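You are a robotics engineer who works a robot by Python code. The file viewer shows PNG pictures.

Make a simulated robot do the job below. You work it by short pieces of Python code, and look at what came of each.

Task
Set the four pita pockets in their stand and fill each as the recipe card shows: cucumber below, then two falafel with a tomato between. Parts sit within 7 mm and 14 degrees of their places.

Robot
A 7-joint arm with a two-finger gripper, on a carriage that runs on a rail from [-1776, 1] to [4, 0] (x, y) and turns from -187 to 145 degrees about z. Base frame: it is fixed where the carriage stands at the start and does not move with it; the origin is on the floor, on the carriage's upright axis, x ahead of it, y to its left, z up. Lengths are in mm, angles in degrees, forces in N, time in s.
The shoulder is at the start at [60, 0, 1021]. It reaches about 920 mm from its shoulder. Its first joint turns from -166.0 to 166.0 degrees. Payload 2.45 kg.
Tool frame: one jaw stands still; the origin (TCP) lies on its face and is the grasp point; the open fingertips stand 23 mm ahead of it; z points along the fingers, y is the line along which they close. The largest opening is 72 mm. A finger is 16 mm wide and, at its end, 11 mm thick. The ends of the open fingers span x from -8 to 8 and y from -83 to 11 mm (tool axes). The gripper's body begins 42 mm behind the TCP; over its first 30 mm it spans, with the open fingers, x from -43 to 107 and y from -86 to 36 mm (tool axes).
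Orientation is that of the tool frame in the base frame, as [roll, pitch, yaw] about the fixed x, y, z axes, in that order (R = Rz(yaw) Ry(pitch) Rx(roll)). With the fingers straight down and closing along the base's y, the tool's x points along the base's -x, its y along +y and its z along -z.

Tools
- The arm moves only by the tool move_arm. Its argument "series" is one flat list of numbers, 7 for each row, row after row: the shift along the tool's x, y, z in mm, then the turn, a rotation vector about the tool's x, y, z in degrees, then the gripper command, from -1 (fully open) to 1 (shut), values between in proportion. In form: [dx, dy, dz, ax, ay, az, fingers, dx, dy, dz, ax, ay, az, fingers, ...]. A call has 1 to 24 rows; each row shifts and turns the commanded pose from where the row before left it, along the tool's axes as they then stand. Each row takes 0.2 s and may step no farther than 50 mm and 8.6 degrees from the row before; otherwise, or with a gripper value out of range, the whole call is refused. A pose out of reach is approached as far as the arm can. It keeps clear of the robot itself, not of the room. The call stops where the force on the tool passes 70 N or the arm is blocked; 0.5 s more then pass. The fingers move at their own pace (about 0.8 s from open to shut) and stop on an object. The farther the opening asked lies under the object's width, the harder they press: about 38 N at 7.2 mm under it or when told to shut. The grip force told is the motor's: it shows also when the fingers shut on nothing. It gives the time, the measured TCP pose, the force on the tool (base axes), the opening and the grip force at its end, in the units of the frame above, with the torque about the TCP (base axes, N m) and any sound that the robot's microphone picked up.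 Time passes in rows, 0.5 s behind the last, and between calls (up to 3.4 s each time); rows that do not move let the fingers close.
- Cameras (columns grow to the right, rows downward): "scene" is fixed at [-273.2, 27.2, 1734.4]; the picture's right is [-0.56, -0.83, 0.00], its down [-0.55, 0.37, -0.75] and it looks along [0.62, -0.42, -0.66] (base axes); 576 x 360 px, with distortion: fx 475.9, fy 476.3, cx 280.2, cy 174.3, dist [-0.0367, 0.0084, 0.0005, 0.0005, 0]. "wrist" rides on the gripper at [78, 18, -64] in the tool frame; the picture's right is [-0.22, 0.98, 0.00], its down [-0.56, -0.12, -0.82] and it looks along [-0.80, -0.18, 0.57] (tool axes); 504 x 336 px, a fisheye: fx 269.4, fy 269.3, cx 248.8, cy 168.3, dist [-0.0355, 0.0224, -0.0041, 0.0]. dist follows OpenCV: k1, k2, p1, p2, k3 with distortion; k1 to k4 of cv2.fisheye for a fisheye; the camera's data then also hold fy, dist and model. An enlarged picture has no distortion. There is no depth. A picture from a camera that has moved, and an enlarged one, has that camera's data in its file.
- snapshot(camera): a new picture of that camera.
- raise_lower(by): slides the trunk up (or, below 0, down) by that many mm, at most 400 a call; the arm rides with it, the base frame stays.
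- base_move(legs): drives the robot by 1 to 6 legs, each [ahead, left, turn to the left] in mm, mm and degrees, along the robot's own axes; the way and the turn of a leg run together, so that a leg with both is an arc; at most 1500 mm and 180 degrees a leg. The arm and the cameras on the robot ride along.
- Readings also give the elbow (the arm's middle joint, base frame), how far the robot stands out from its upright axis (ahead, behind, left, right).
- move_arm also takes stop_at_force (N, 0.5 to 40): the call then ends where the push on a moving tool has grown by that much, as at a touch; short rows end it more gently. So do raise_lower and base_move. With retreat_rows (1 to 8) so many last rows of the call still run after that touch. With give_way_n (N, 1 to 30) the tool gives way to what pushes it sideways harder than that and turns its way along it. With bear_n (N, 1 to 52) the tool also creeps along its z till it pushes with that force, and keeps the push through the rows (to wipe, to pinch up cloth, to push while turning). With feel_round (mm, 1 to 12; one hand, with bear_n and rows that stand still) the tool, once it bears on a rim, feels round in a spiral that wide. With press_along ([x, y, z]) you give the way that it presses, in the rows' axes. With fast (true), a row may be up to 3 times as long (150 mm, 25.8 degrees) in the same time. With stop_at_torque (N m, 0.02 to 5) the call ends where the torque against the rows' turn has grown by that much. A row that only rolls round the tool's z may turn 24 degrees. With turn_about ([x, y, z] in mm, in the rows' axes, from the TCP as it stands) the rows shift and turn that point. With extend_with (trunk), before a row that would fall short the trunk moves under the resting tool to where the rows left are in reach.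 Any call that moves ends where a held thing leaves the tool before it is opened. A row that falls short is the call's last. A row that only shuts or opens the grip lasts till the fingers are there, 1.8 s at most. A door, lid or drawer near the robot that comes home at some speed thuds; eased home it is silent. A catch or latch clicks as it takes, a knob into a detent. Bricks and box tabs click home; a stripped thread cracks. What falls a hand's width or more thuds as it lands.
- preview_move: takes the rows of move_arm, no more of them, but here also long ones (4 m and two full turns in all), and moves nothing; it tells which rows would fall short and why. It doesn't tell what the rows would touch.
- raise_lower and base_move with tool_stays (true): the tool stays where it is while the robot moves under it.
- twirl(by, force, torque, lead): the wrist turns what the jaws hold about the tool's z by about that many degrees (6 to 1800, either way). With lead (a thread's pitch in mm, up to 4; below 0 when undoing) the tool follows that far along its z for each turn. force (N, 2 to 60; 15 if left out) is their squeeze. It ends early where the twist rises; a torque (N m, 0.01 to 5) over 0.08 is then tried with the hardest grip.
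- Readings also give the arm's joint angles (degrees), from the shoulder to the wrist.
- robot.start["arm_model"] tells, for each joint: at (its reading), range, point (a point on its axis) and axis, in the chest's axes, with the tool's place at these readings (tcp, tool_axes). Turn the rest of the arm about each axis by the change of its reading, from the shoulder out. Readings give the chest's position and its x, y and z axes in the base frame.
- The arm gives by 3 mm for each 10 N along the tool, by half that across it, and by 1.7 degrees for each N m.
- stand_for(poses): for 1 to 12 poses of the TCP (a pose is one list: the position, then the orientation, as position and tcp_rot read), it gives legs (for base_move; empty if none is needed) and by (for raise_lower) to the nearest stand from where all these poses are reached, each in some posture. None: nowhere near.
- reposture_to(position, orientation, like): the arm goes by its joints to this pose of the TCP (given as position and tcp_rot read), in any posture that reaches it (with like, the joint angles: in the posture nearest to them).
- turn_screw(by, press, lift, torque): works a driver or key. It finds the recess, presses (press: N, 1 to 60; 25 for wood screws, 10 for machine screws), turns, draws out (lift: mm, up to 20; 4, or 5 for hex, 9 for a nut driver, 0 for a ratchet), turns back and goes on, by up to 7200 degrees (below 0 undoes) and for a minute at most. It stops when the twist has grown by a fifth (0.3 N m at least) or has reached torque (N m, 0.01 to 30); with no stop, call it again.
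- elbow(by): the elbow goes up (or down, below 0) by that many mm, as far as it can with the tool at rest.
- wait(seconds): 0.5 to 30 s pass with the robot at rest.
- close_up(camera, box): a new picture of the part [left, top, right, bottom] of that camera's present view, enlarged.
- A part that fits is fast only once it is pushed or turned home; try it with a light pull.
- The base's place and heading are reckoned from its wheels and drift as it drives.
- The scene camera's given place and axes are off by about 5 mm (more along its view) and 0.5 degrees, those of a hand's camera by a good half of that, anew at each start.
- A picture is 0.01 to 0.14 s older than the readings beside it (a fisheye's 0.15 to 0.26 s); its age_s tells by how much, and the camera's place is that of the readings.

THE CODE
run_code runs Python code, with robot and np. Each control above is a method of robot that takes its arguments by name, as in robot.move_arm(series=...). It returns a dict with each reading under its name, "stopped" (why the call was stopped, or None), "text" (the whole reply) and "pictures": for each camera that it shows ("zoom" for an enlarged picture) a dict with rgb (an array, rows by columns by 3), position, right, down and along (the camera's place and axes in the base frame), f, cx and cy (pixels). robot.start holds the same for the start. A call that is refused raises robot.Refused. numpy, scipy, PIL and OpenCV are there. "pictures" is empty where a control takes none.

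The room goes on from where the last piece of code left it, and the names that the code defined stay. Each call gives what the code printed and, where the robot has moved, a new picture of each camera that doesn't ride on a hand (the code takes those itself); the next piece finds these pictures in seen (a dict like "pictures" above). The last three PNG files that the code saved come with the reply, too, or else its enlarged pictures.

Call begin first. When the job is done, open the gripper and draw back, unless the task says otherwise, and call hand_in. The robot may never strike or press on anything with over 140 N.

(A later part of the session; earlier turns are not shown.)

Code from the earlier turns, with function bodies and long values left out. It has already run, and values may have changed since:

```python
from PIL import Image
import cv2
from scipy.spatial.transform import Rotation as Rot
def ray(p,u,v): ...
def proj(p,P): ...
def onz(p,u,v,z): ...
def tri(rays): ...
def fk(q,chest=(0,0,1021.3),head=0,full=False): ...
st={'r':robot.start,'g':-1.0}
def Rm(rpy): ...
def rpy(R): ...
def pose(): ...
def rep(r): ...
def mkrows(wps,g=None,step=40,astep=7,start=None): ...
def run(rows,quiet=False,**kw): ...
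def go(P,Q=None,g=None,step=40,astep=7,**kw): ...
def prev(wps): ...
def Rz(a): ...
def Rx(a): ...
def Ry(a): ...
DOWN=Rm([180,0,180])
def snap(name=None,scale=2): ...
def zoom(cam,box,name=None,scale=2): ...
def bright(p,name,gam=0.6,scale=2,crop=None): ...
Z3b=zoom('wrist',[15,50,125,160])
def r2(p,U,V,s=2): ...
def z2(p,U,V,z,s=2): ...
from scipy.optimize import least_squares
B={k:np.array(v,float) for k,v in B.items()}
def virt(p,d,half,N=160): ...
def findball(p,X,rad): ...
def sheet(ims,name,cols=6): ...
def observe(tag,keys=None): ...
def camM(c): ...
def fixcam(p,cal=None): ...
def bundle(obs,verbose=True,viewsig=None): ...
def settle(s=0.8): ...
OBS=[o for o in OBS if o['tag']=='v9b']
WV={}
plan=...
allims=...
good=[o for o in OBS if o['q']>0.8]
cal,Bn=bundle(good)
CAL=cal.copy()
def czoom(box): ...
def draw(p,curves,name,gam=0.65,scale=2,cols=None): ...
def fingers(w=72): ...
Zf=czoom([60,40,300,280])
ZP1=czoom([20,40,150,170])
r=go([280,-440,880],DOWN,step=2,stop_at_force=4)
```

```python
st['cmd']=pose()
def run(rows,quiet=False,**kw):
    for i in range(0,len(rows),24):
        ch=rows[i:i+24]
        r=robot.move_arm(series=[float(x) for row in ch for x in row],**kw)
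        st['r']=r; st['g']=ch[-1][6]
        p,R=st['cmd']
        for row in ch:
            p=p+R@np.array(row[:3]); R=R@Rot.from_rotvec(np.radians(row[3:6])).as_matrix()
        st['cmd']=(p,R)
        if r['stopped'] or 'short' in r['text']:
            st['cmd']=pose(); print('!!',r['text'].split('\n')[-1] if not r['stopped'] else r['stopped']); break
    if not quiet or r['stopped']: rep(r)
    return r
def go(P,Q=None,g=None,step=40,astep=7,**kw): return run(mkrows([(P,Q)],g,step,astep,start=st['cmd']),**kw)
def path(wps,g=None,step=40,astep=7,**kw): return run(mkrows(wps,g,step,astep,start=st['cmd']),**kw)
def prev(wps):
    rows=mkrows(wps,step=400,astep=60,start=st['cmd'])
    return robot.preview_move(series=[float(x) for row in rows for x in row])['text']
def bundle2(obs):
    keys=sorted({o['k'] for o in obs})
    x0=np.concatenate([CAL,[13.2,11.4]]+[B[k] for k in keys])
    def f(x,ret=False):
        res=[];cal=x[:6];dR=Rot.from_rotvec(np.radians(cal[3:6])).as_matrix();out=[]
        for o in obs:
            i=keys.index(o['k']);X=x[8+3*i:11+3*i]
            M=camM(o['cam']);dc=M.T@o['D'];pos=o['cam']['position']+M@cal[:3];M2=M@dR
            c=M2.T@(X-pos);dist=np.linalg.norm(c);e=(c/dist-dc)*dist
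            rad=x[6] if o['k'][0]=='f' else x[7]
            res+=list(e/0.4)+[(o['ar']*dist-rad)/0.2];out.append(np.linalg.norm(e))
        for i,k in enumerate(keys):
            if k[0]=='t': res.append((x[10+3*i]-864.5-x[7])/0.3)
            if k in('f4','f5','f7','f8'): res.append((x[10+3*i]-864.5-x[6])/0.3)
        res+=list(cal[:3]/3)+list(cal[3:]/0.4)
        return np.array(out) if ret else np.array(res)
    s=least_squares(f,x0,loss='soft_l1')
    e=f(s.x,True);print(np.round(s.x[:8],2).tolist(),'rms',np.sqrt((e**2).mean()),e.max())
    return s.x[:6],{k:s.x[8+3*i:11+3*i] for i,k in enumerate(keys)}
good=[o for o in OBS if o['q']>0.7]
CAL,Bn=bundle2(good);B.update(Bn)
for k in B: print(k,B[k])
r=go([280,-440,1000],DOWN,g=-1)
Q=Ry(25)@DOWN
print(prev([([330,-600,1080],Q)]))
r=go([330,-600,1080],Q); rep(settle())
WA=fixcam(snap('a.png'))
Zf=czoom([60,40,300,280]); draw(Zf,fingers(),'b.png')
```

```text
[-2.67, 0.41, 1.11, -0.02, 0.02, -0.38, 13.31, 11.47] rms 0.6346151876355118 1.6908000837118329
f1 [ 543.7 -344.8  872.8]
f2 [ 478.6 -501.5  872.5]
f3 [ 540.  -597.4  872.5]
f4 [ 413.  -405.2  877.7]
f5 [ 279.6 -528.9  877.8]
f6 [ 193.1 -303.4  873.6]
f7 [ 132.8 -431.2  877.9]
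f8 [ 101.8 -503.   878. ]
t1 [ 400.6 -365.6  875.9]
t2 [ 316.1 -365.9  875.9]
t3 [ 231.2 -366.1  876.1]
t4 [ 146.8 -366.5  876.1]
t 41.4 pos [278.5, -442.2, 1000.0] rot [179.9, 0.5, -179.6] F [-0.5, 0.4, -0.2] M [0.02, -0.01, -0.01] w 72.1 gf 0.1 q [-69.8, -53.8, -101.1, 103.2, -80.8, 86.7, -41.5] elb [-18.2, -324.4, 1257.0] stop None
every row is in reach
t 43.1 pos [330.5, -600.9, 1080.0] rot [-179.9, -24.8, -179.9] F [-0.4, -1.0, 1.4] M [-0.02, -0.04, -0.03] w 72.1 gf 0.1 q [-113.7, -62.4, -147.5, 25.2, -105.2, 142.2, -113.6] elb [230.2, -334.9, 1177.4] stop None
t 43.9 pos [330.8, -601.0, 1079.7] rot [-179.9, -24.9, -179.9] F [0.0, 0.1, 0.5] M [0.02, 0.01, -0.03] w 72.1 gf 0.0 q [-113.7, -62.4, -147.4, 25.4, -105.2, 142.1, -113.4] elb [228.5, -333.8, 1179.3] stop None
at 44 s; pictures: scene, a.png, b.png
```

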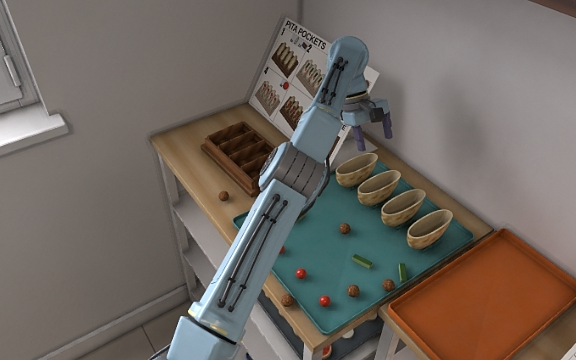

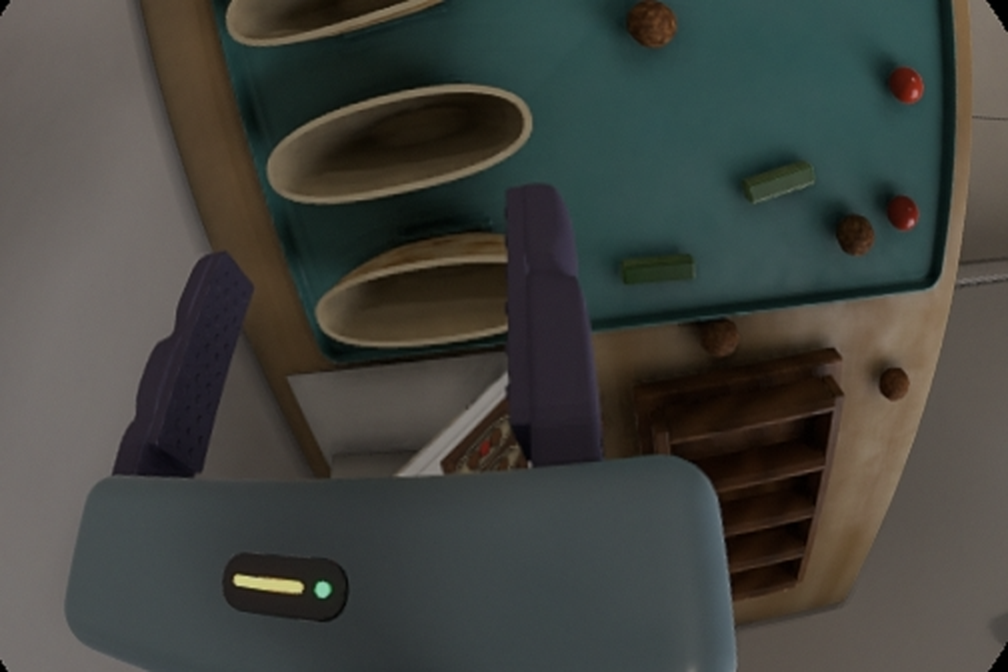

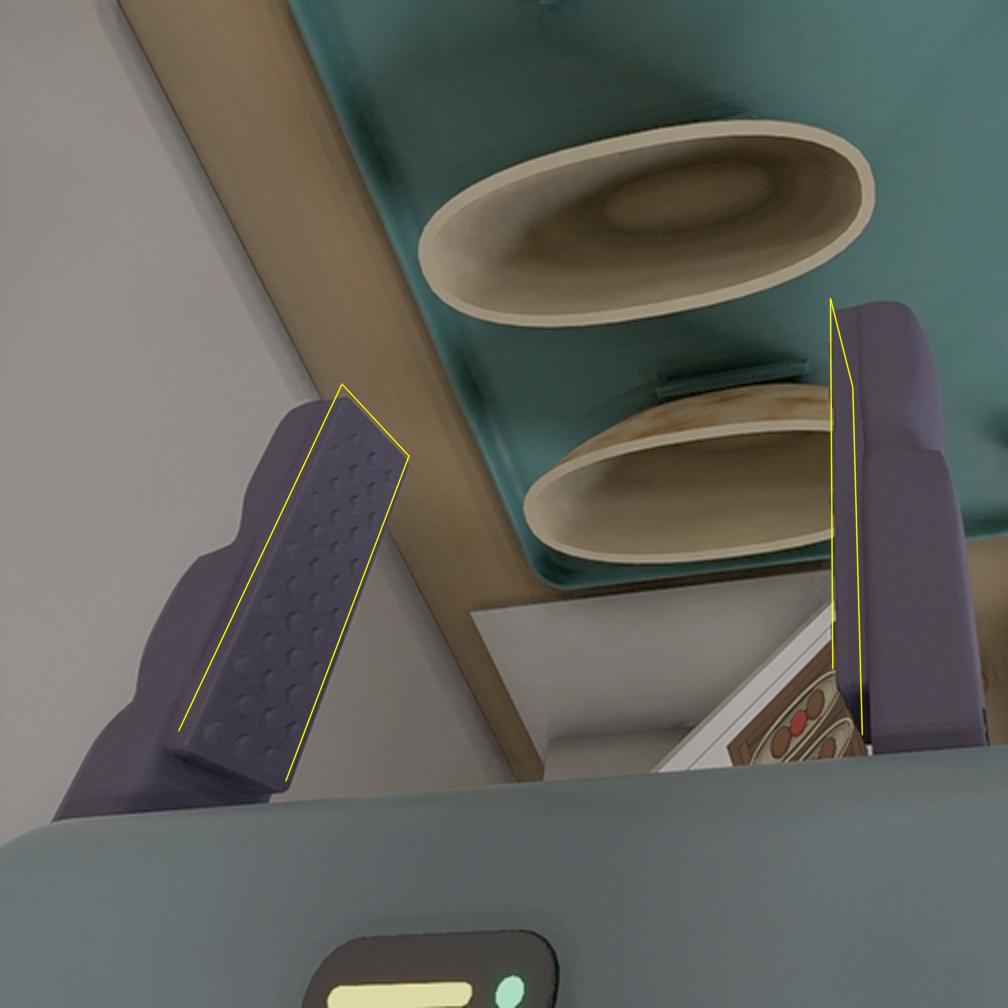

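```python
def unfix(p,cal):
    M2=camM(p); M=M2@Rot.from_rotvec(np.radians(cal[3:6])).as_matrix().T
    q=dict(p); q['position']=np.array(p['position'])-M@cal[:3]; q['right'],q['down'],q['along']=M[:,0],M[:,1],M[:,2]; return q
ZP1n=fixcam(unfix(ZP1,cal))
ZP2=czoom([125,5,275,155])
def ell(c,a,b,R=np.eye(3),n=73,dz=0):
    t=np.linspace(0,2*np.pi,n); return np.stack([b*np.cos(t),a*np.sin(t),0*t+dz],1)@R.T+np.array(c)
def plane_ell(p,pts,z):
    X=np.array([z2(p,u,v,z)[:2] for u,v in pts],np.float32)
    return cv2.fitEllipse(X)
o1=[(149,503),(200,432),(330,384),(490,364),(620,380),(700,425),(728,480),(690,545),(560,598),(380,622),(240,602)]
o2=[(418,252),(460,193),(590,144),(750,120),(840,137),(875,190),(840,248),(720,301),(560,326),(460,309)]
for z in [915,920,925,930,935,940]:
    print(z,np.round(np.hstack(plane_ell(ZP1n,o1,z)),1),np.round(np.hstack(plane_ell(Zf,o2,z)),1))
bright(ZP2,'a.png',0.55)
```

```text
915 [ 321.4 -684.    53.   152.     0.1] [ 318.4 -673.2   51.7  146.9    0.6]
920 [ 320.1 -678.3   51.8  148.5    0.1] [ 317.8 -671.6   50.7  144.     0.6]
925 [ 318.8 -672.7   50.6  145.1    0.1] [ 317.2 -669.9   49.6  141.1    0.6]
930 [ 317.5 -667.    49.4  141.7    0.1] [ 316.7 -668.2   48.6  138.3    0.6]
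935 [ 316.2 -661.4   48.2  138.2    0.1] [ 316.1 -666.5   47.6  135.4    0.6]
940 [ 314.9 -655.7   47.   134.8    0.1] [ 315.5 -664.8   46.6  132.5    0.6]
at 44 s; pictures: a.png
```

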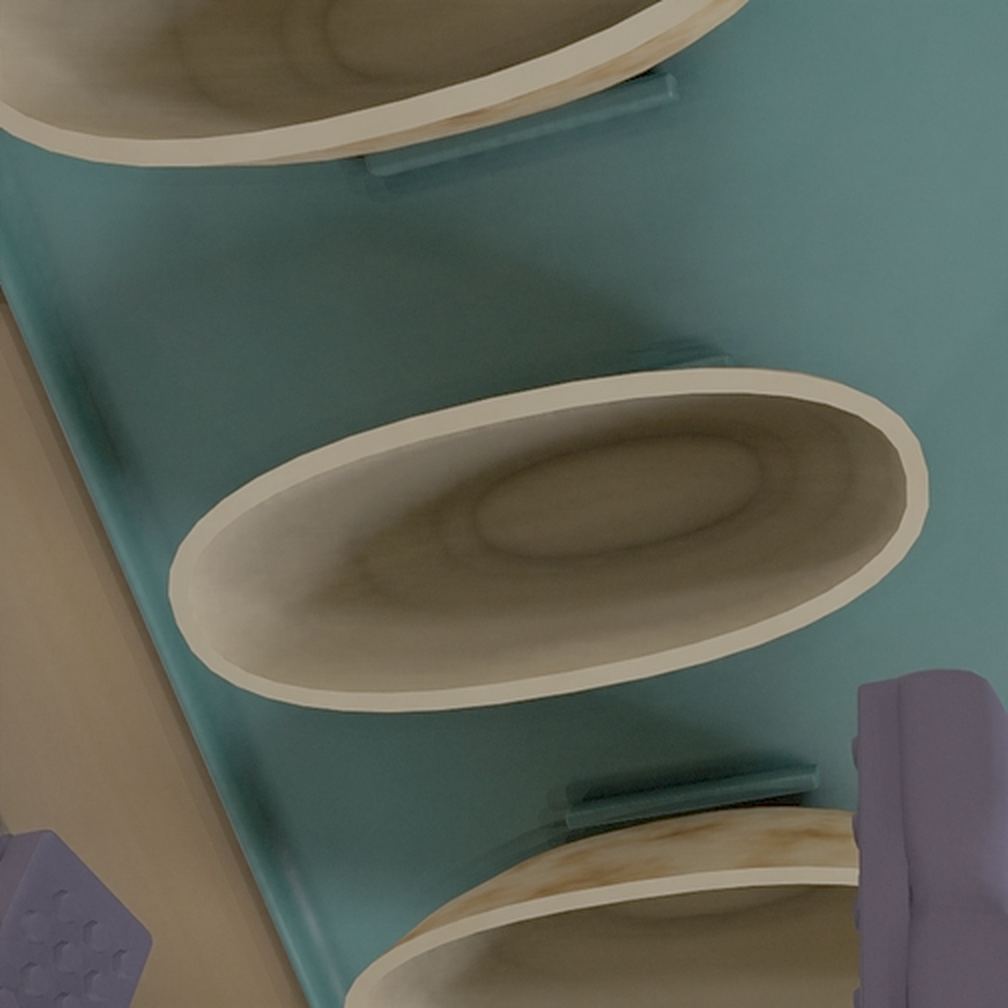

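```python
oo=[(169,590),(200,515),(330,443),(520,388),(720,367),(850,390),(929,490),(890,570),(740,645),(540,697),(370,712),(230,676)]
ii=[(192,580),(230,515),(340,461),(520,412),(720,393),(840,412),(907,490),(870,562),(730,628),(540,678),(370,692),(250,662)]
print(plane_ell(ZP2,oo,928.5),plane_ell(ZP2,ii,928.5))
print(np.array([z2(ZP2,u,v,928.5)[:2] for u,v in oo])-[317,-668.7])
fl=[(478,515),(520,478),(600,448),(680,434),(745,447),(762,475),(700,527),(620,550),(550,557),(495,542)]
for z in (868,872): print(plane_ell(ZP2,fl,z))
Zc=czoom([295,50,425,180]); bright(Zc,'a.png',0.55)
Q=Ry(0)@DOWN
print(prev([([60,-600,1030],Q)]))
r=go([60,-600,1030],Q); rep(settle())
WB=fixcam(snap('b.png'))
```

```text
((316.67279052734375, -668.7276000976562), (49.262298583984375, 139.22506713867188), 0.32864439487457275) ((316.62255859375, -668.64794921875), (42.463890075683594, 130.76828002929688), 179.81809997558594)
[[ -5.3 -66.5]
 [-16.  -55.6]
 [-22.5 -28.6]
 [-24.5   5.6]
 [-21.4  38.2]
 [-14.5  57.8]
 [  2.2  67.8]
 [ 13.3  59.5]
 [ 21.   31.8]
 [ 23.9  -6. ]
 [ 21.3 -38.1]
 [ 10.7 -61.7]]
((316.84527587890625, -667.6087646484375), (20.144426345825195, 61.99018478393555), 1.340254306793213)
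((316.47589111328125, -666.5480346679688), (19.878477096557617, 61.17185592651367), 1.3402713537216187)
every row is in reach
t 45.9 pos [59.8, -602.1, 1028.8] rot [179.8, 0.3, -179.7] F [0.2, 0.6, -0.1] M [0.0, 0.0, -0.01] w 72.1 gf 0.0 q [-56.5, -61.8, -101.9, 73.9, -92.8, 105.9, -87.2] elb [-106.3, -321.8, 1206.9] stop None
t 46.7 pos [59.4, -602.1, 1029.1] rot [179.8, 0.2, -179.8] F [1.1, -0.2, 0.2] M [0.0, -0.01, 0.0] w 72.1 gf 0.1 q [-56.6, -61.7, -102.0, 73.9, -92.9, 106.0, -87.1] elb [-111.6, -322.8, 1206.1] stop None
at 47 s; pictures: scene, a.png, b.png
```

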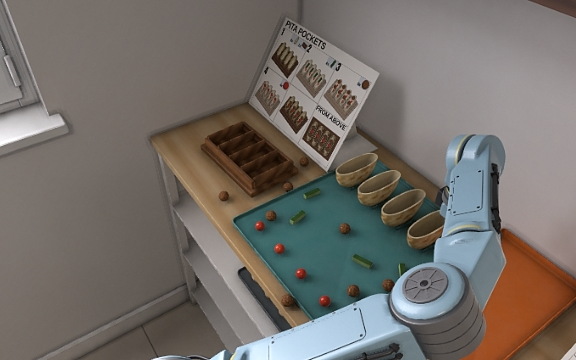

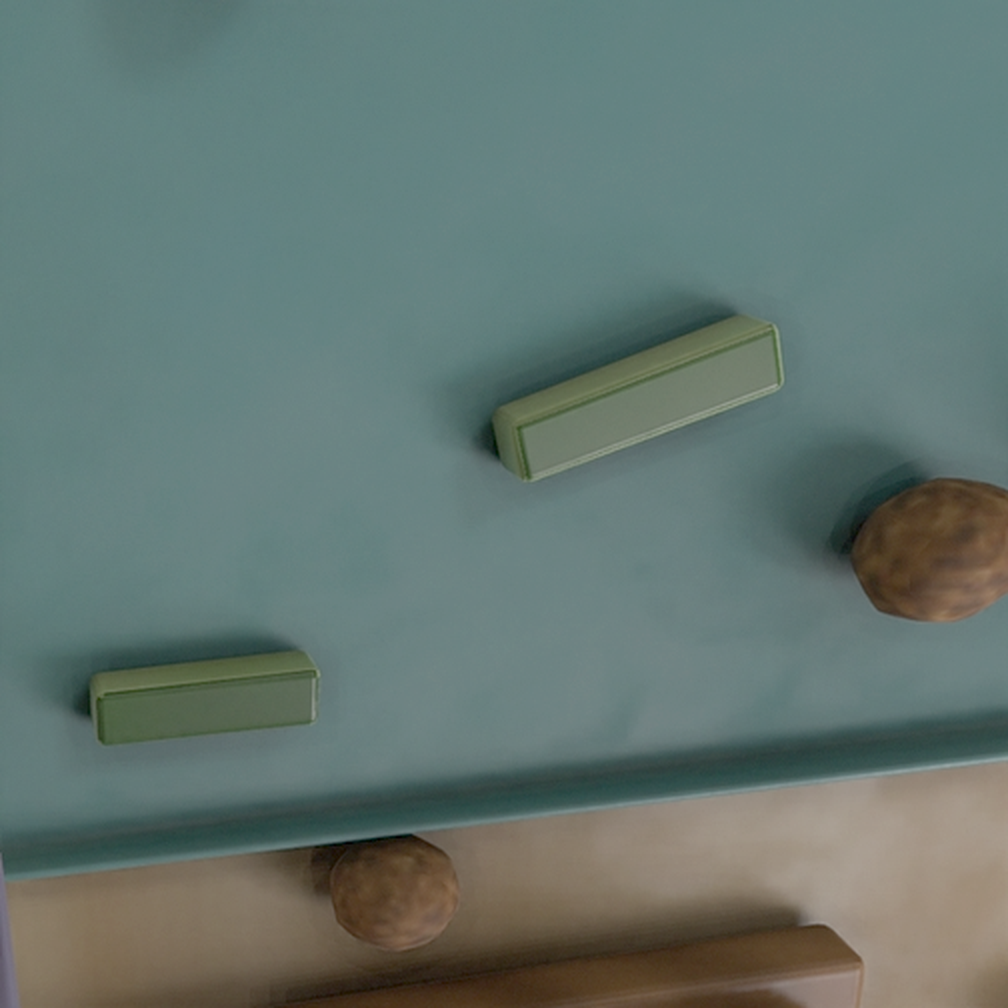

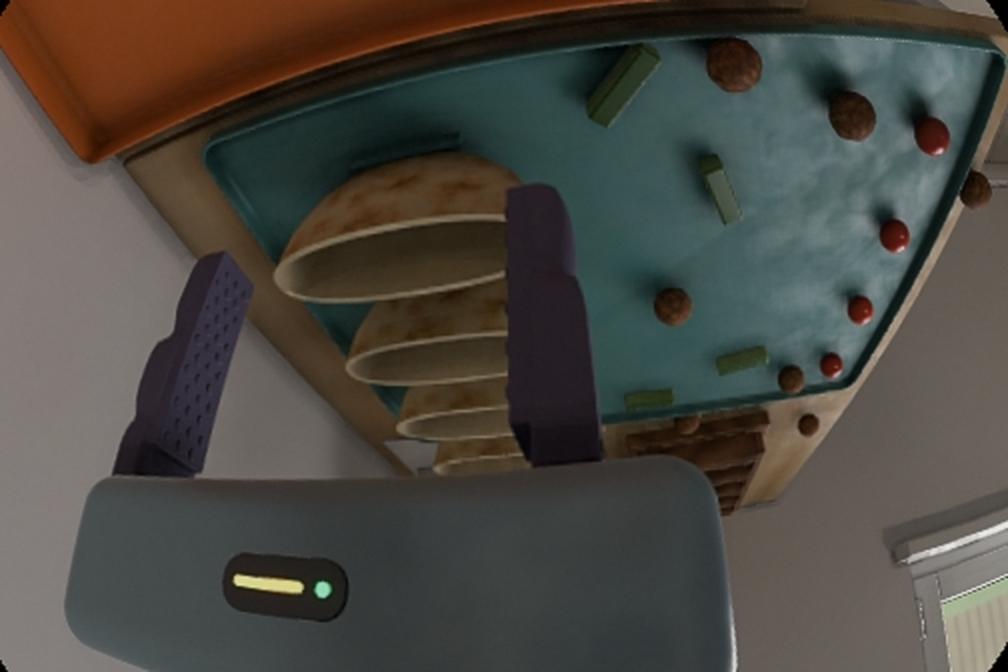

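```python
ZS=czoom([125,40,285,200])
PC={1:np.array([401.2,-668.7,864.5]),2:np.array([316.7,-668.7,864.5]),3:np.array([232,-668.7,864.5]),4:np.array([147.4,-668.7,864.5])}
def prof(h,H=64,Hc=70): return np.sqrt(1-((H-h)/Hc)**2)
def pita(c,R=np.eye(3),hs=(0,6,14,24,36,50,64)):
    return [ell(c,68.5*prof(h),24.3*prof(h),R,dz=h) for h in hs]
draw(ZS,pita(PC[4])+[ell(PC[3],68.5,24.3,dz=64)],'a.png')
ZC2=czoom([280,10,400,130]); bright(ZC2,'b.png',0.55)
for pts in [[(517,425),(777,325),(783,387),(527,482)],[(97,698),(318,670),(318,722),(103,744)]]:
    X=np.array([z2(Zc,u,v,877.5) for u,v in pts]); print(X,X.mean(0),np.linalg.norm(X-np.roll(X,1,0),axis=1))
```

```text
[[ 375.1 -485.3  877.5]
 [ 364.7 -442.8  877.5]
 [ 375.9 -440.3  877.5]
 [ 386.2 -482.9  877.5]] [ 375.5 -462.8  877.5] [11.4 43.7 11.5 43.8]
[[ 418.2 -564.9  877.5]
 [ 418.7 -520.7  877.5]
 [ 430.4 -520.7  877.5]
 [ 429.  -564.4  877.5]] [ 424.1 -542.7  877.5] [10.7 44.2 11.7 43.8]
at 47 s; pictures: a.png, b.png
```

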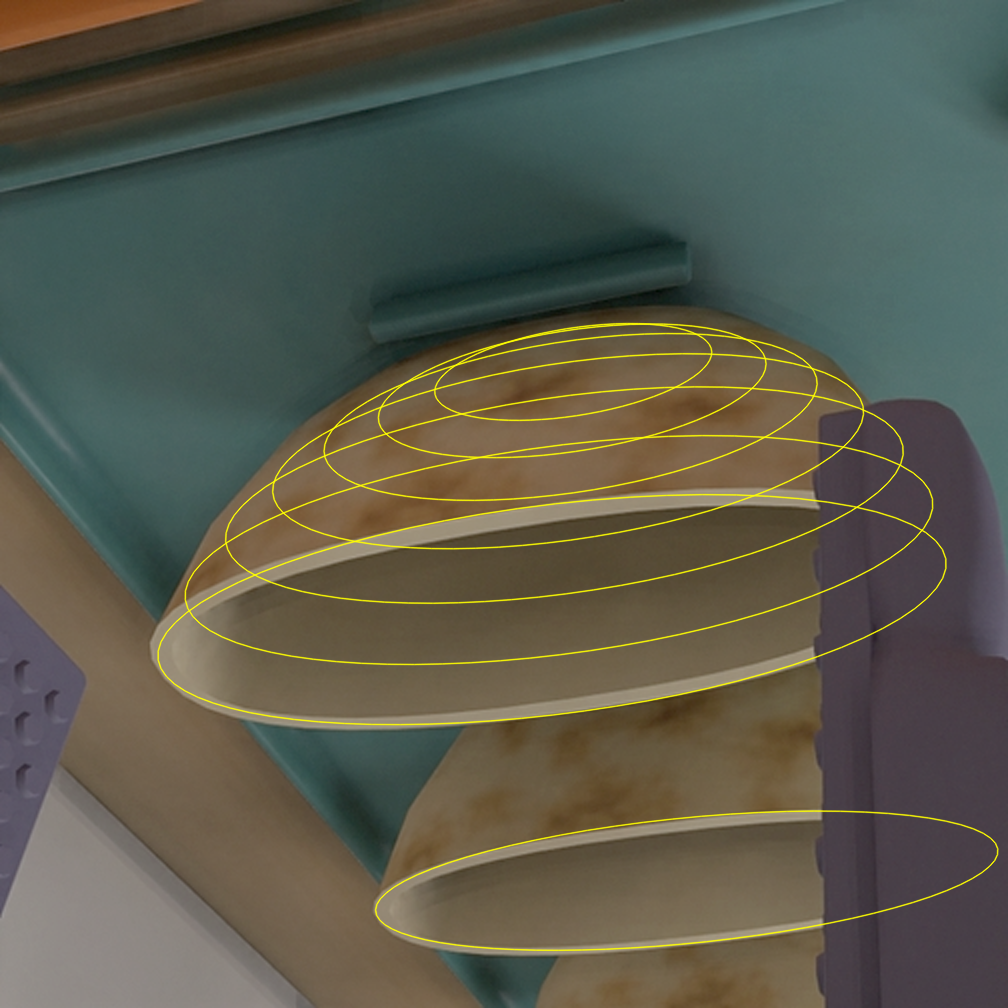

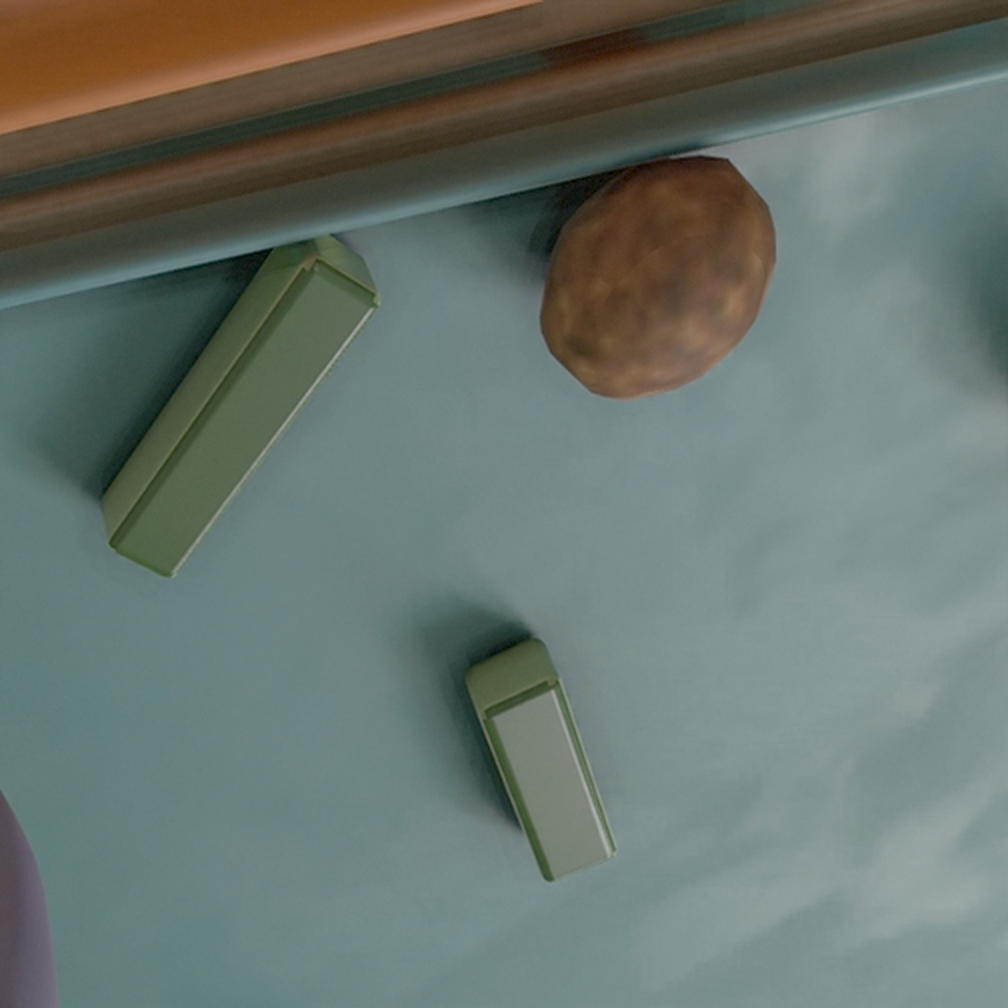

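```python
sil=np.array([(150,655),(153,632),(185,570),(215,518),(280,440),(345,385),(440,340),(540,315),(640,306),(720,312),(800,343),(850,378),(1000,600),(900,800),(300,760),(160,690)],np.float32)
for h in [0,3,6,10,14,20,26,32,40,48,56]:
    best=0
    for s in np.arange(0.3,1.1,0.005):
        uv=(proj(ZS,ell(PC[4]+[-0.3,-0.3,0],69*s,24.6*s,dz=h))+.5)*2-.5
        if all(cv2.pointPolygonTest(sil,(float(u),float(v)),False)>=0 for u,v in uv if u<830): best=s
    print(h,round(best,3))
for pts in [[(108,545),(315,260),(381,298),(174,578)],[(484,715),(557,682),(617,855),(548,883)]]:
    X=np.array([z2(ZC2,u,v,877.5) for u,v in pts]); print(X,X.mean(0),np.linalg.norm(X-np.roll(X,1,0),axis=1))
print(tri([r2(ZC2,330,236)]*1+[(np.array([*z2(ZC2,381,298,877.5)[:2],900]),np.array([0,0,1.]))]))
Q=Rz(-90)@Ry(10)@DOWN
print(prev([([300,-450,1060],Rz(-45)@DOWN),([530,-380,1060],Q)]))
path([([300,-450,1060],Rz(-45)@DOWN),([530,-380,1060],Q)]); rep(settle())
WC=fixcam(snap('b.png'))
ZSa=czoom([215,20,465,200]); bright(ZSa,'a.png',0.55)
```

```text
0 0.51
3 0.58
6 0.625
10 0.685
14 0.735
20 0.805
26 0.885
32 0.92
40 0.96
48 0.98
56 1.0
[[ 120.6 -576.   877.5]
 [  86.9 -547.8  877.5]
 [  93.4 -539.3  877.5]
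 [ 128.1 -566.7  877.5]] [ 107.2 -557.4  877.5] [11.9 44.  10.7 44.2]
[[ 163.4 -518.2  877.5]
 [ 159.3 -507.6  877.5]
 [ 199.4 -491.3  877.5]
 [ 203.9 -502.2  877.5]] [ 181.5 -504.8  877.5] [43.5 11.4 43.3 11.8]
(array([  93.9, -540.6,  856.3]), [1.4, 1.4])
every row is in reach
t 50.3 pos [529.2, -379.7, 1061.0] rot [179.9, -10.2, 90.2] F [-0.1, -0.2, 0.1] M [0.0, 0.02, -0.01] w 72.1 gf 0.0 q [-109.5, -61.9, -101.9, 63.6, -88.0, 115.6, 42.8] elb [214.0, -328.6, 1204.1] stop None
t 51.1 pos [529.2, -379.7, 1061.0] rot [179.8, -10.2, 90.3] F [0.0, 0.5, -0.4] M [-0.02, 0.0, 0.02] w 72.1 gf 0.2 q [-109.4, -61.9, -101.9, 63.6, -88.0, 115.5, 42.8] elb [214.0, -328.6, 1204.1] stop None
at 51 s; pictures: scene, b.png, a.png
```

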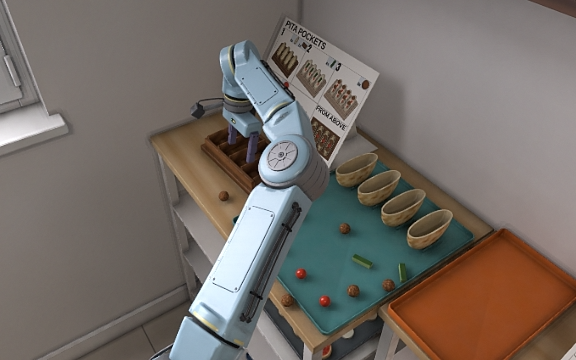

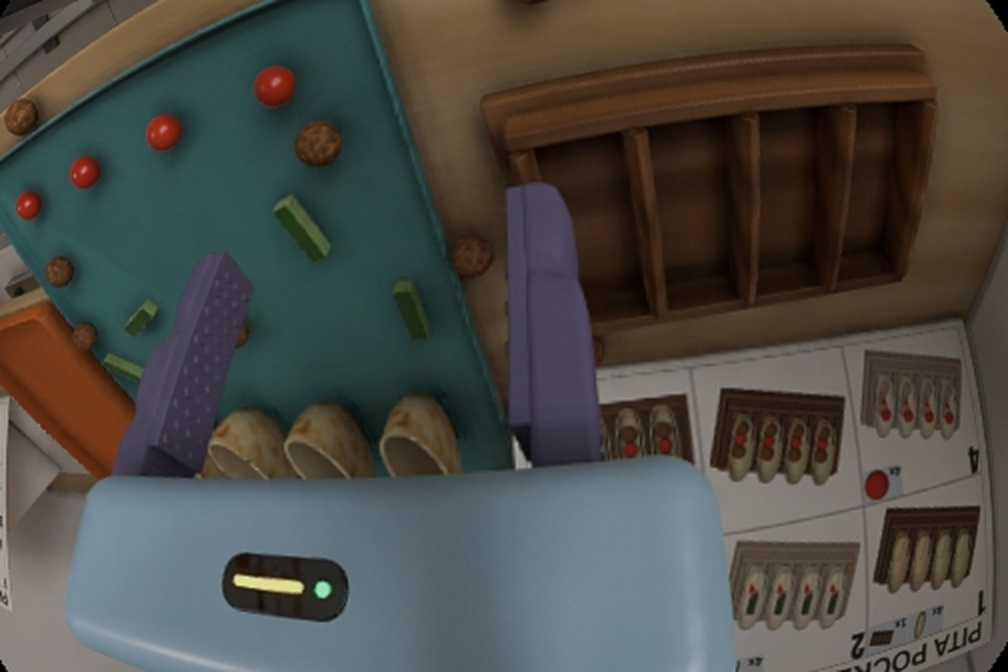

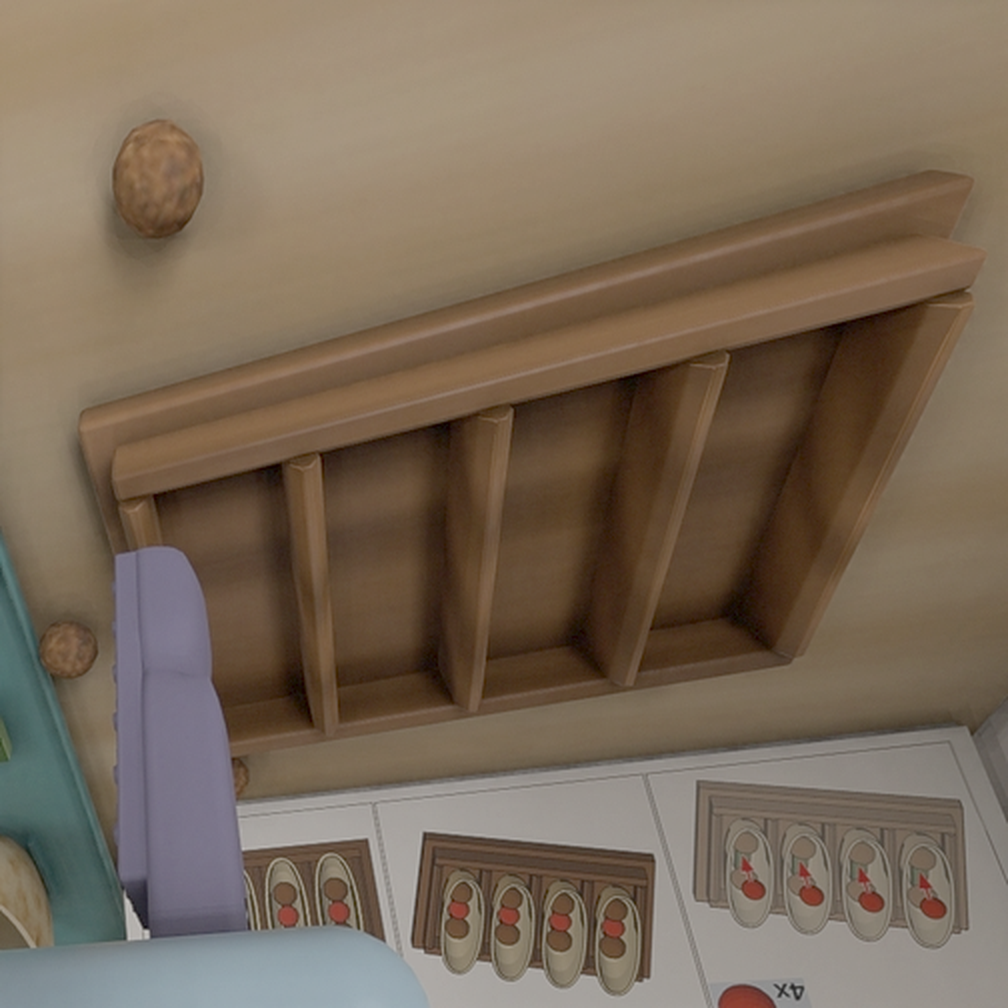

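```python
Zcard=czoom([355,185,430,245])
Q=DOWN
print(prev([([490,-400,1060],Q)]))
go([490,-400,1060],Q); rep(settle())
WD=fixcam(snap())
ZSb=czoom([95,0,295,200]); bright(ZSb,'a.png',0.55)
bright(Zcard,'b.png',0.7)
```

```text
every row is in reach
t 54.1 pos [489.8, -399.9, 1060.4] rot [179.7, 0.1, -179.9] F [-0.8, -0.7, -0.1] M [0.02, -0.01, 0.0] w 72.1 gf 0.1 q [-101.8, -58.9, -99.7, 75.2, -92.2, 108.6, -40.9] elb [169.4, -335.1, 1222.9] stop None
t 54.9 pos [489.9, -400.0, 1060.4] rot [179.7, 0.3, 179.9] F [-0.4, 0.4, 0.4] M [-0.02, 0.01, 0.01] w 72.1 gf 0.0 q [-101.8, -58.9, -99.7, 75.2, -92.2, 108.6, -40.7] elb [169.4, -335.1, 1222.9] stop None
at 55 s; pictures: scene, a.png, b.png
```

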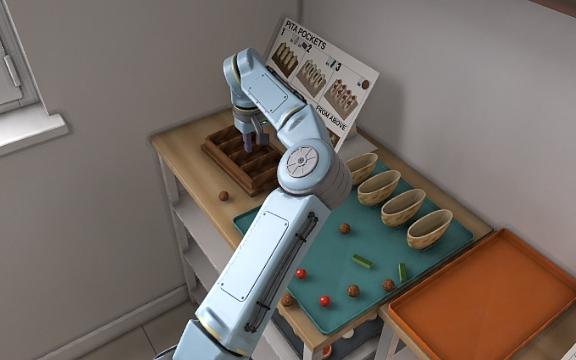

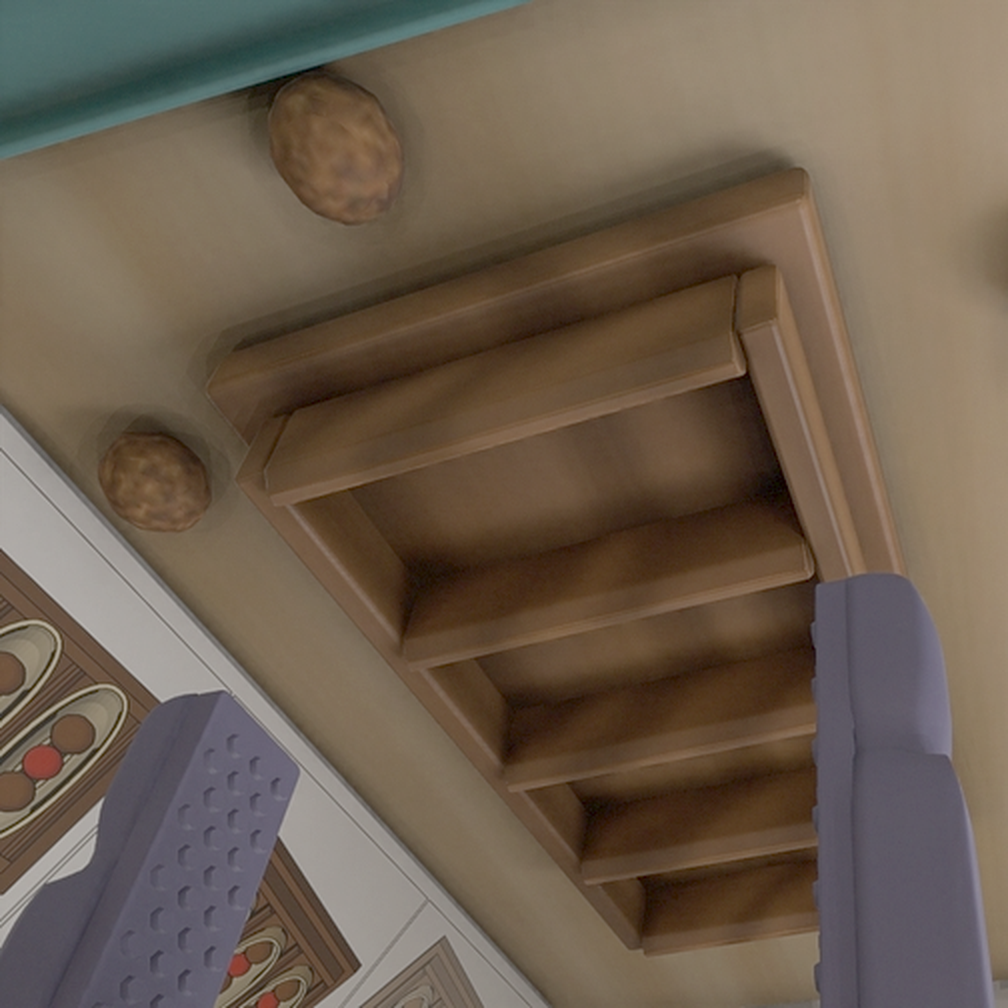

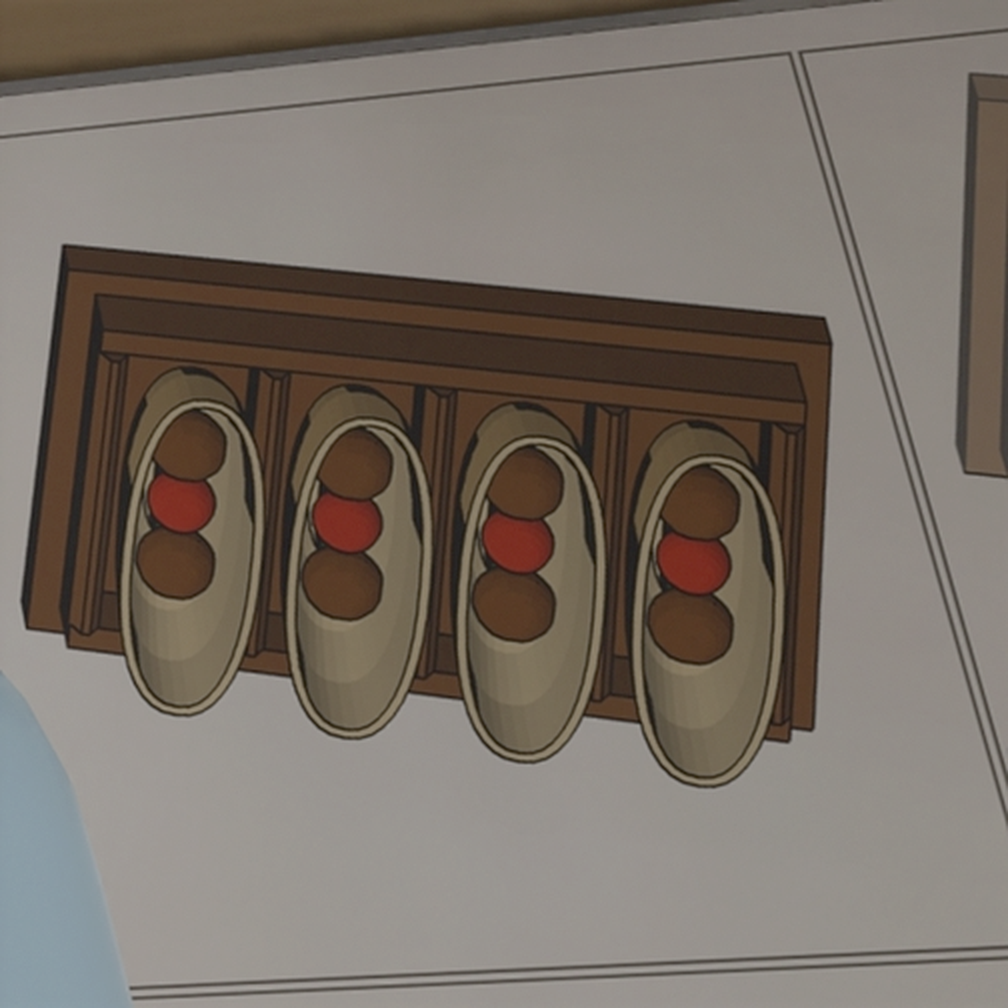

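```python
for n,obs in [('d0+',[(ZSb,741,375),(ZSa,138,517)]),('d1-',[(ZSb,413,669),(ZSa,330,736)]),('d1+',[(ZSb,808,577),(ZSa,308,470)]),('d2-',[(ZSb,512,791),(ZSa,473,712)]),
  ('d3-',[(ZSb,587,883),(ZSa,629,685)]),('d4-',[(ZSb,648,954),(ZSa,800,657)]),
  ('basecorner top',[(ZSb,809,200),(ZSa,80,432)]),('basecorner bot',[(ZSb,804,168),(ZSa,84,410)]),('wall bot',[(ZSb,776,266),(ZSa,117,447)]),('wall top',[(ZSb,778,320),(ZSa,113,478)]),('floor',[(ZSb,408,567),(ZSa,300,698)])]:
    print(n,*tri([r2(*o) for o in obs]))
for n,p,uv in [('d0-',ZSb,(279,505)),('d2+',ZSa,(500,423)),('d3+',ZSa,(716,369)),('d4+',ZSa,(963,309))]: print(n,z2(p,*uv,913))
src=np.float32([(524,289),(903,692),(707,878),(185,498)])
im=cv2.resize(Z3b['rgb'],(1008,1008),interpolation=cv2.INTER_CUBIC)
Lx,Ly=250,152
H=cv2.getPerspectiveTransform(src,np.float32([(0,0),(Lx*4,0),(Lx*4,Ly*4),(0,Ly*4)]))
Image.fromarray((255*(cv2.warpPerspective(im,H,(Lx*4,Ly*4))/255.)**0.7).astype(np.uint8)).save('a.png')
print(z2(ZSa,972,180,877),z2(ZSb,206,387,877))
```

```text
d0+ [ 524.7 -423.8  914.5] [0.8, 0.8]
d1- [ 587.6 -535.9  914. ] [0.3, 0.3]
d1+ [ 580.1 -420.1  913. ] [0.3, 0.3]
d2- [ 643.7 -532.3  913.9] [0.1, 0.1]
d3- [ 700.9 -529.5  912.5] [0.0, 0.0]
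d4- [ 758.  -526.   911.4] [0.6, 0.6]
basecorner top [ 507.4 -405.1  882.4] [0.5, 0.5]
basecorner bot [ 508.1 -405.6  862.6] [0.4, 0.4]
wall bot [ 519.3 -414.4  880.3] [0.5, 0.5]
wall top [ 518.5 -413.7  906.4] [0.1, 0.1]
floor [ 580.  -542.4  878.6] [1.3, 1.3]
d0- [ 532.5 -540.   913. ]
d2+ [ 635.6 -416.2  913. ]
d3+ [ 691.4 -412.2  913. ]
d4+ [ 748.  -408.6  913. ]
[ 764.2 -388.7  877. ] [ 518.4 -562.9  877. ]
at 55 s; pictures: a.png
```

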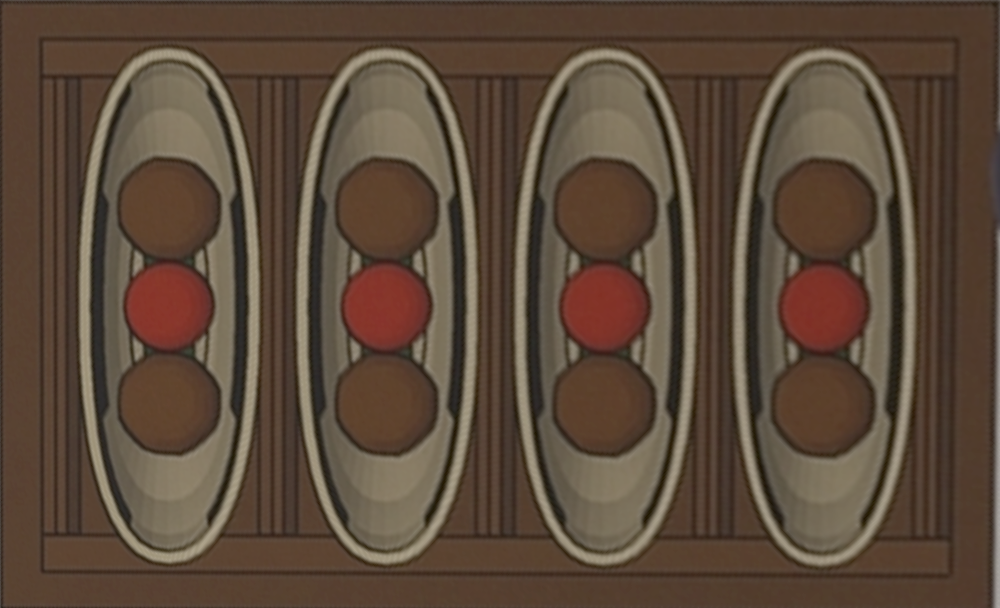

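```python
for x in [580,590,600,610,620,630]:
    print(x,prev([([500,-470,1000],DOWN),([x,-475,930],DOWN)]))
for th in [20,25,30,35,40]:
    print('tilt',th,prev([([500,-470,1000],DOWN),([724,-469,930],Ry(-th)@DOWN)]))
print(st['r']['text'])
```

```text
580 every row is in reach
590 every row is in reach
600 every row is in reach
610 every row is in reach
620 would fall short: row 2 (row 2: the arm is stretched; short by 6.0 mm and 0.0 degrees; the last pose is in reach with the trunk moved by 50.0 mm; with extend_with the robot looks for a place from which the rows are in reach)
630 would fall short: row 2 (row 2: the arm is stretched; short by 19.0 mm and 0.0 degrees; no clear posture reaches the last pose from here; it does with the tool turned by [0.0, -30.0, 0.0] degrees about the base axes; with extend_with the robot looks for a place from which the rows are in reach)
tilt 20 would fall short: row 2 (row 2: the arm is stretched; short by 63.0 mm and 5.0 degrees; no clear posture reaches the last pose from here; it does with the tool turned by [-20.0, -21.0, -7.0] degrees about the base axes; with extend_with the robot looks for a place from which the rows are in reach)
tilt 25 would fall short: row 2 (row 2: joint 2 at its end (1 is at the shoulder); short by 44.0 mm and 4.0 degrees; no clear posture reaches the last pose from here; it does with the tool turned by [-19.0, -21.0, -9.0] degrees about the base axes; with extend_with the robot looks for a place from which the rows are in reach)
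tilt 30 would fall short: row 2 (row 2: joint 2 at its end (1 is at the shoulder); short by 17.0 mm and 2.0 degrees; no clear posture reaches the last pose from here; it does with the tool turned by [-18.0, -21.0, -11.0] degrees about the base axes; with extend_with the robot looks for a place from which the rows are in reach)
tilt 35 every row is in reach
tilt 40 every row is in reach
time: 54.9
position: [489.9, -400.0, 1060.4]
tcp_rot: [179.7, 0.3, 179.9]
wrist_force: [-0.4, 0.4, 0.4]
mean force: [0.22, 0.09, -0.25]
moment: [-0.02, 0.01, 0.01]
width: 72.1
grasp_force: 0.0
joint angles: [-101.8, -58.9, -99.7, 75.2, -92.2, 108.6, -40.7]
elbow: [169.4, -335.1, 1222.9]
trunk travel left (down, up): [-503.0, 87.0]
robot x, y, heading: [0.0, -0.2, 0.0]
stands out: [552.0, 1986.0, 218.0, 486.0]
chest position: [0.2, -0.7, 1020.0]
chest axes: [[1.0, 0.0, 0.0], [0.0, 1.0, 0.0], [0.0, 0.0, 1.0]]
at 55 s; pictures: scene
```

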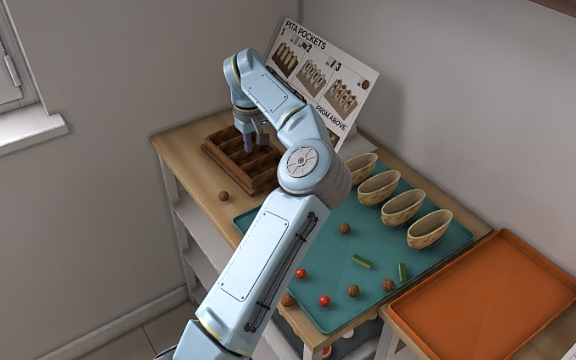

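```python
Q=Rz(-190)@Ry(5)@DOWN
wps=[([450,-300,1080],Rz(-90)@DOWN),([480,-130,1080],Rz(-160)@Ry(5)@DOWN)]
print(prev(wps))
path(wps); rep(settle())
WE=fixcam(snap('a.png'))
```

```text
every row is in reach
t 60.2 pos [477.8, -128.8, 1080.0] rot [180.0, -5.3, 19.9] F [-0.4, 0.1, 0.3] M [0.0, 0.01, 0.02] w 72.1 gf 0.1 q [-105.6, -55.4, -79.9, 109.7, -85.9, 98.1, 167.7] elb [185.0, -307.5, 1254.7] stop None
t 61.0 pos [478.0, -128.8, 1079.9] rot [180.0, -5.4, 20.1] F [0.3, 0.0, -0.1] M [-0.01, 0.01, -0.01] w 72.1 gf 0.2 q [-105.6, -55.5, -79.9, 109.7, -85.9, 98.1, 167.5] elb [185.0, -307.5, 1254.7] stop None
at 61 s; pictures: scene, a.png
```

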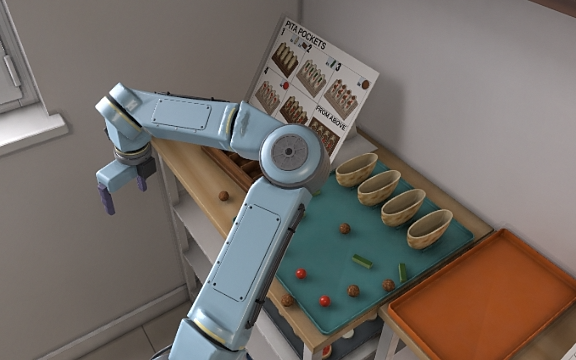

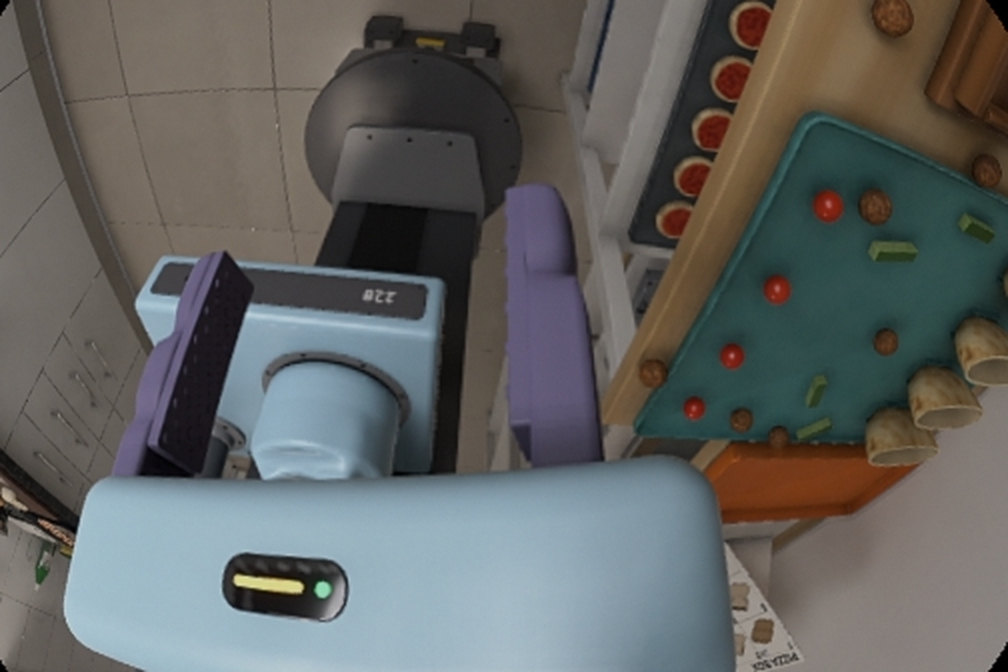

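```python
go([450,-200,1060],Rz(-60)@DOWN)
r=robot.base_move(legs=[[4,0,0],[0,0,-33]]); st['r']=r; rep(r); print(r['robot x, y, heading'])
r=robot.raise_lower(by=70); st['r']=r; rep(r)
r=settle(); print(r['text']); st['cmd']=pose()
WF=fixcam(snap('a.png'))
```

```text
t 64.4 pos [448.5, -200.0, 1061.2] rot [179.6, -0.1, 120.1] F [0.0, -0.1, 0.0] M [-0.01, -0.01, 0.01] w 72.1 gf 0.0 q [-98.4, -56.7, -82.8, 109.3, -88.1, 102.4, 56.5] elb [149.5, -327.8, 1245.3] stop None
t 66.5 pos [268.7, -411.5, 1059.6] rot [179.6, -0.2, 87.0] F [0.1, 1.0, -0.6] M [-0.02, -0.03, -0.02] w 72.1 gf 0.1 q [-98.4, -56.8, -82.8, 109.3, -88.1, 102.4, 56.6] elb [-52.9, -353.5, 1244.8] stop None
[-0.4, -1.7, -33.2]
t 67.9 pos [268.0, -412.3, 1130.0] rot [179.6, -0.1, 87.0] F [0.7, 0.5, -0.4] M [0.0, -0.02, 0.02] w 72.1 gf 0.0 q [-98.4, -56.8, -82.8, 109.4, -88.1, 102.3, 56.7] elb [-57.2, -355.4, 1317.8] stop None
time: 68.7
position: [267.9, -412.5, 1130.3]
tcp_rot: [179.6, -0.1, 87.0]
wrist_force: [-0.8, 0.0, -0.2]
mean force: [0.01, -0.19, -0.14]
moment: [0.03, -0.01, -0.02]
width: 72.1
grasp_force: 0.0
joint angles: [-98.4, -56.7, -82.8, 109.4, -88.1, 102.4, 56.7]
elbow: [-57.2, -355.4, 1317.8]
trunk travel left (down, up): [-573.0, 17.0]
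robot x, y, heading: [-0.4, -1.7, -33.2]
stands out: [496.0, 1733.0, 223.0, 1185.0]
chest position: [0.2, 0.2, 1088.7]
chest axes: [[0.8383, -0.5453, 0.0], [0.5453, 0.8383, 0.0], [0.0, 0.0, 1.0]]
at 69 s; pictures: scene, a.png
```

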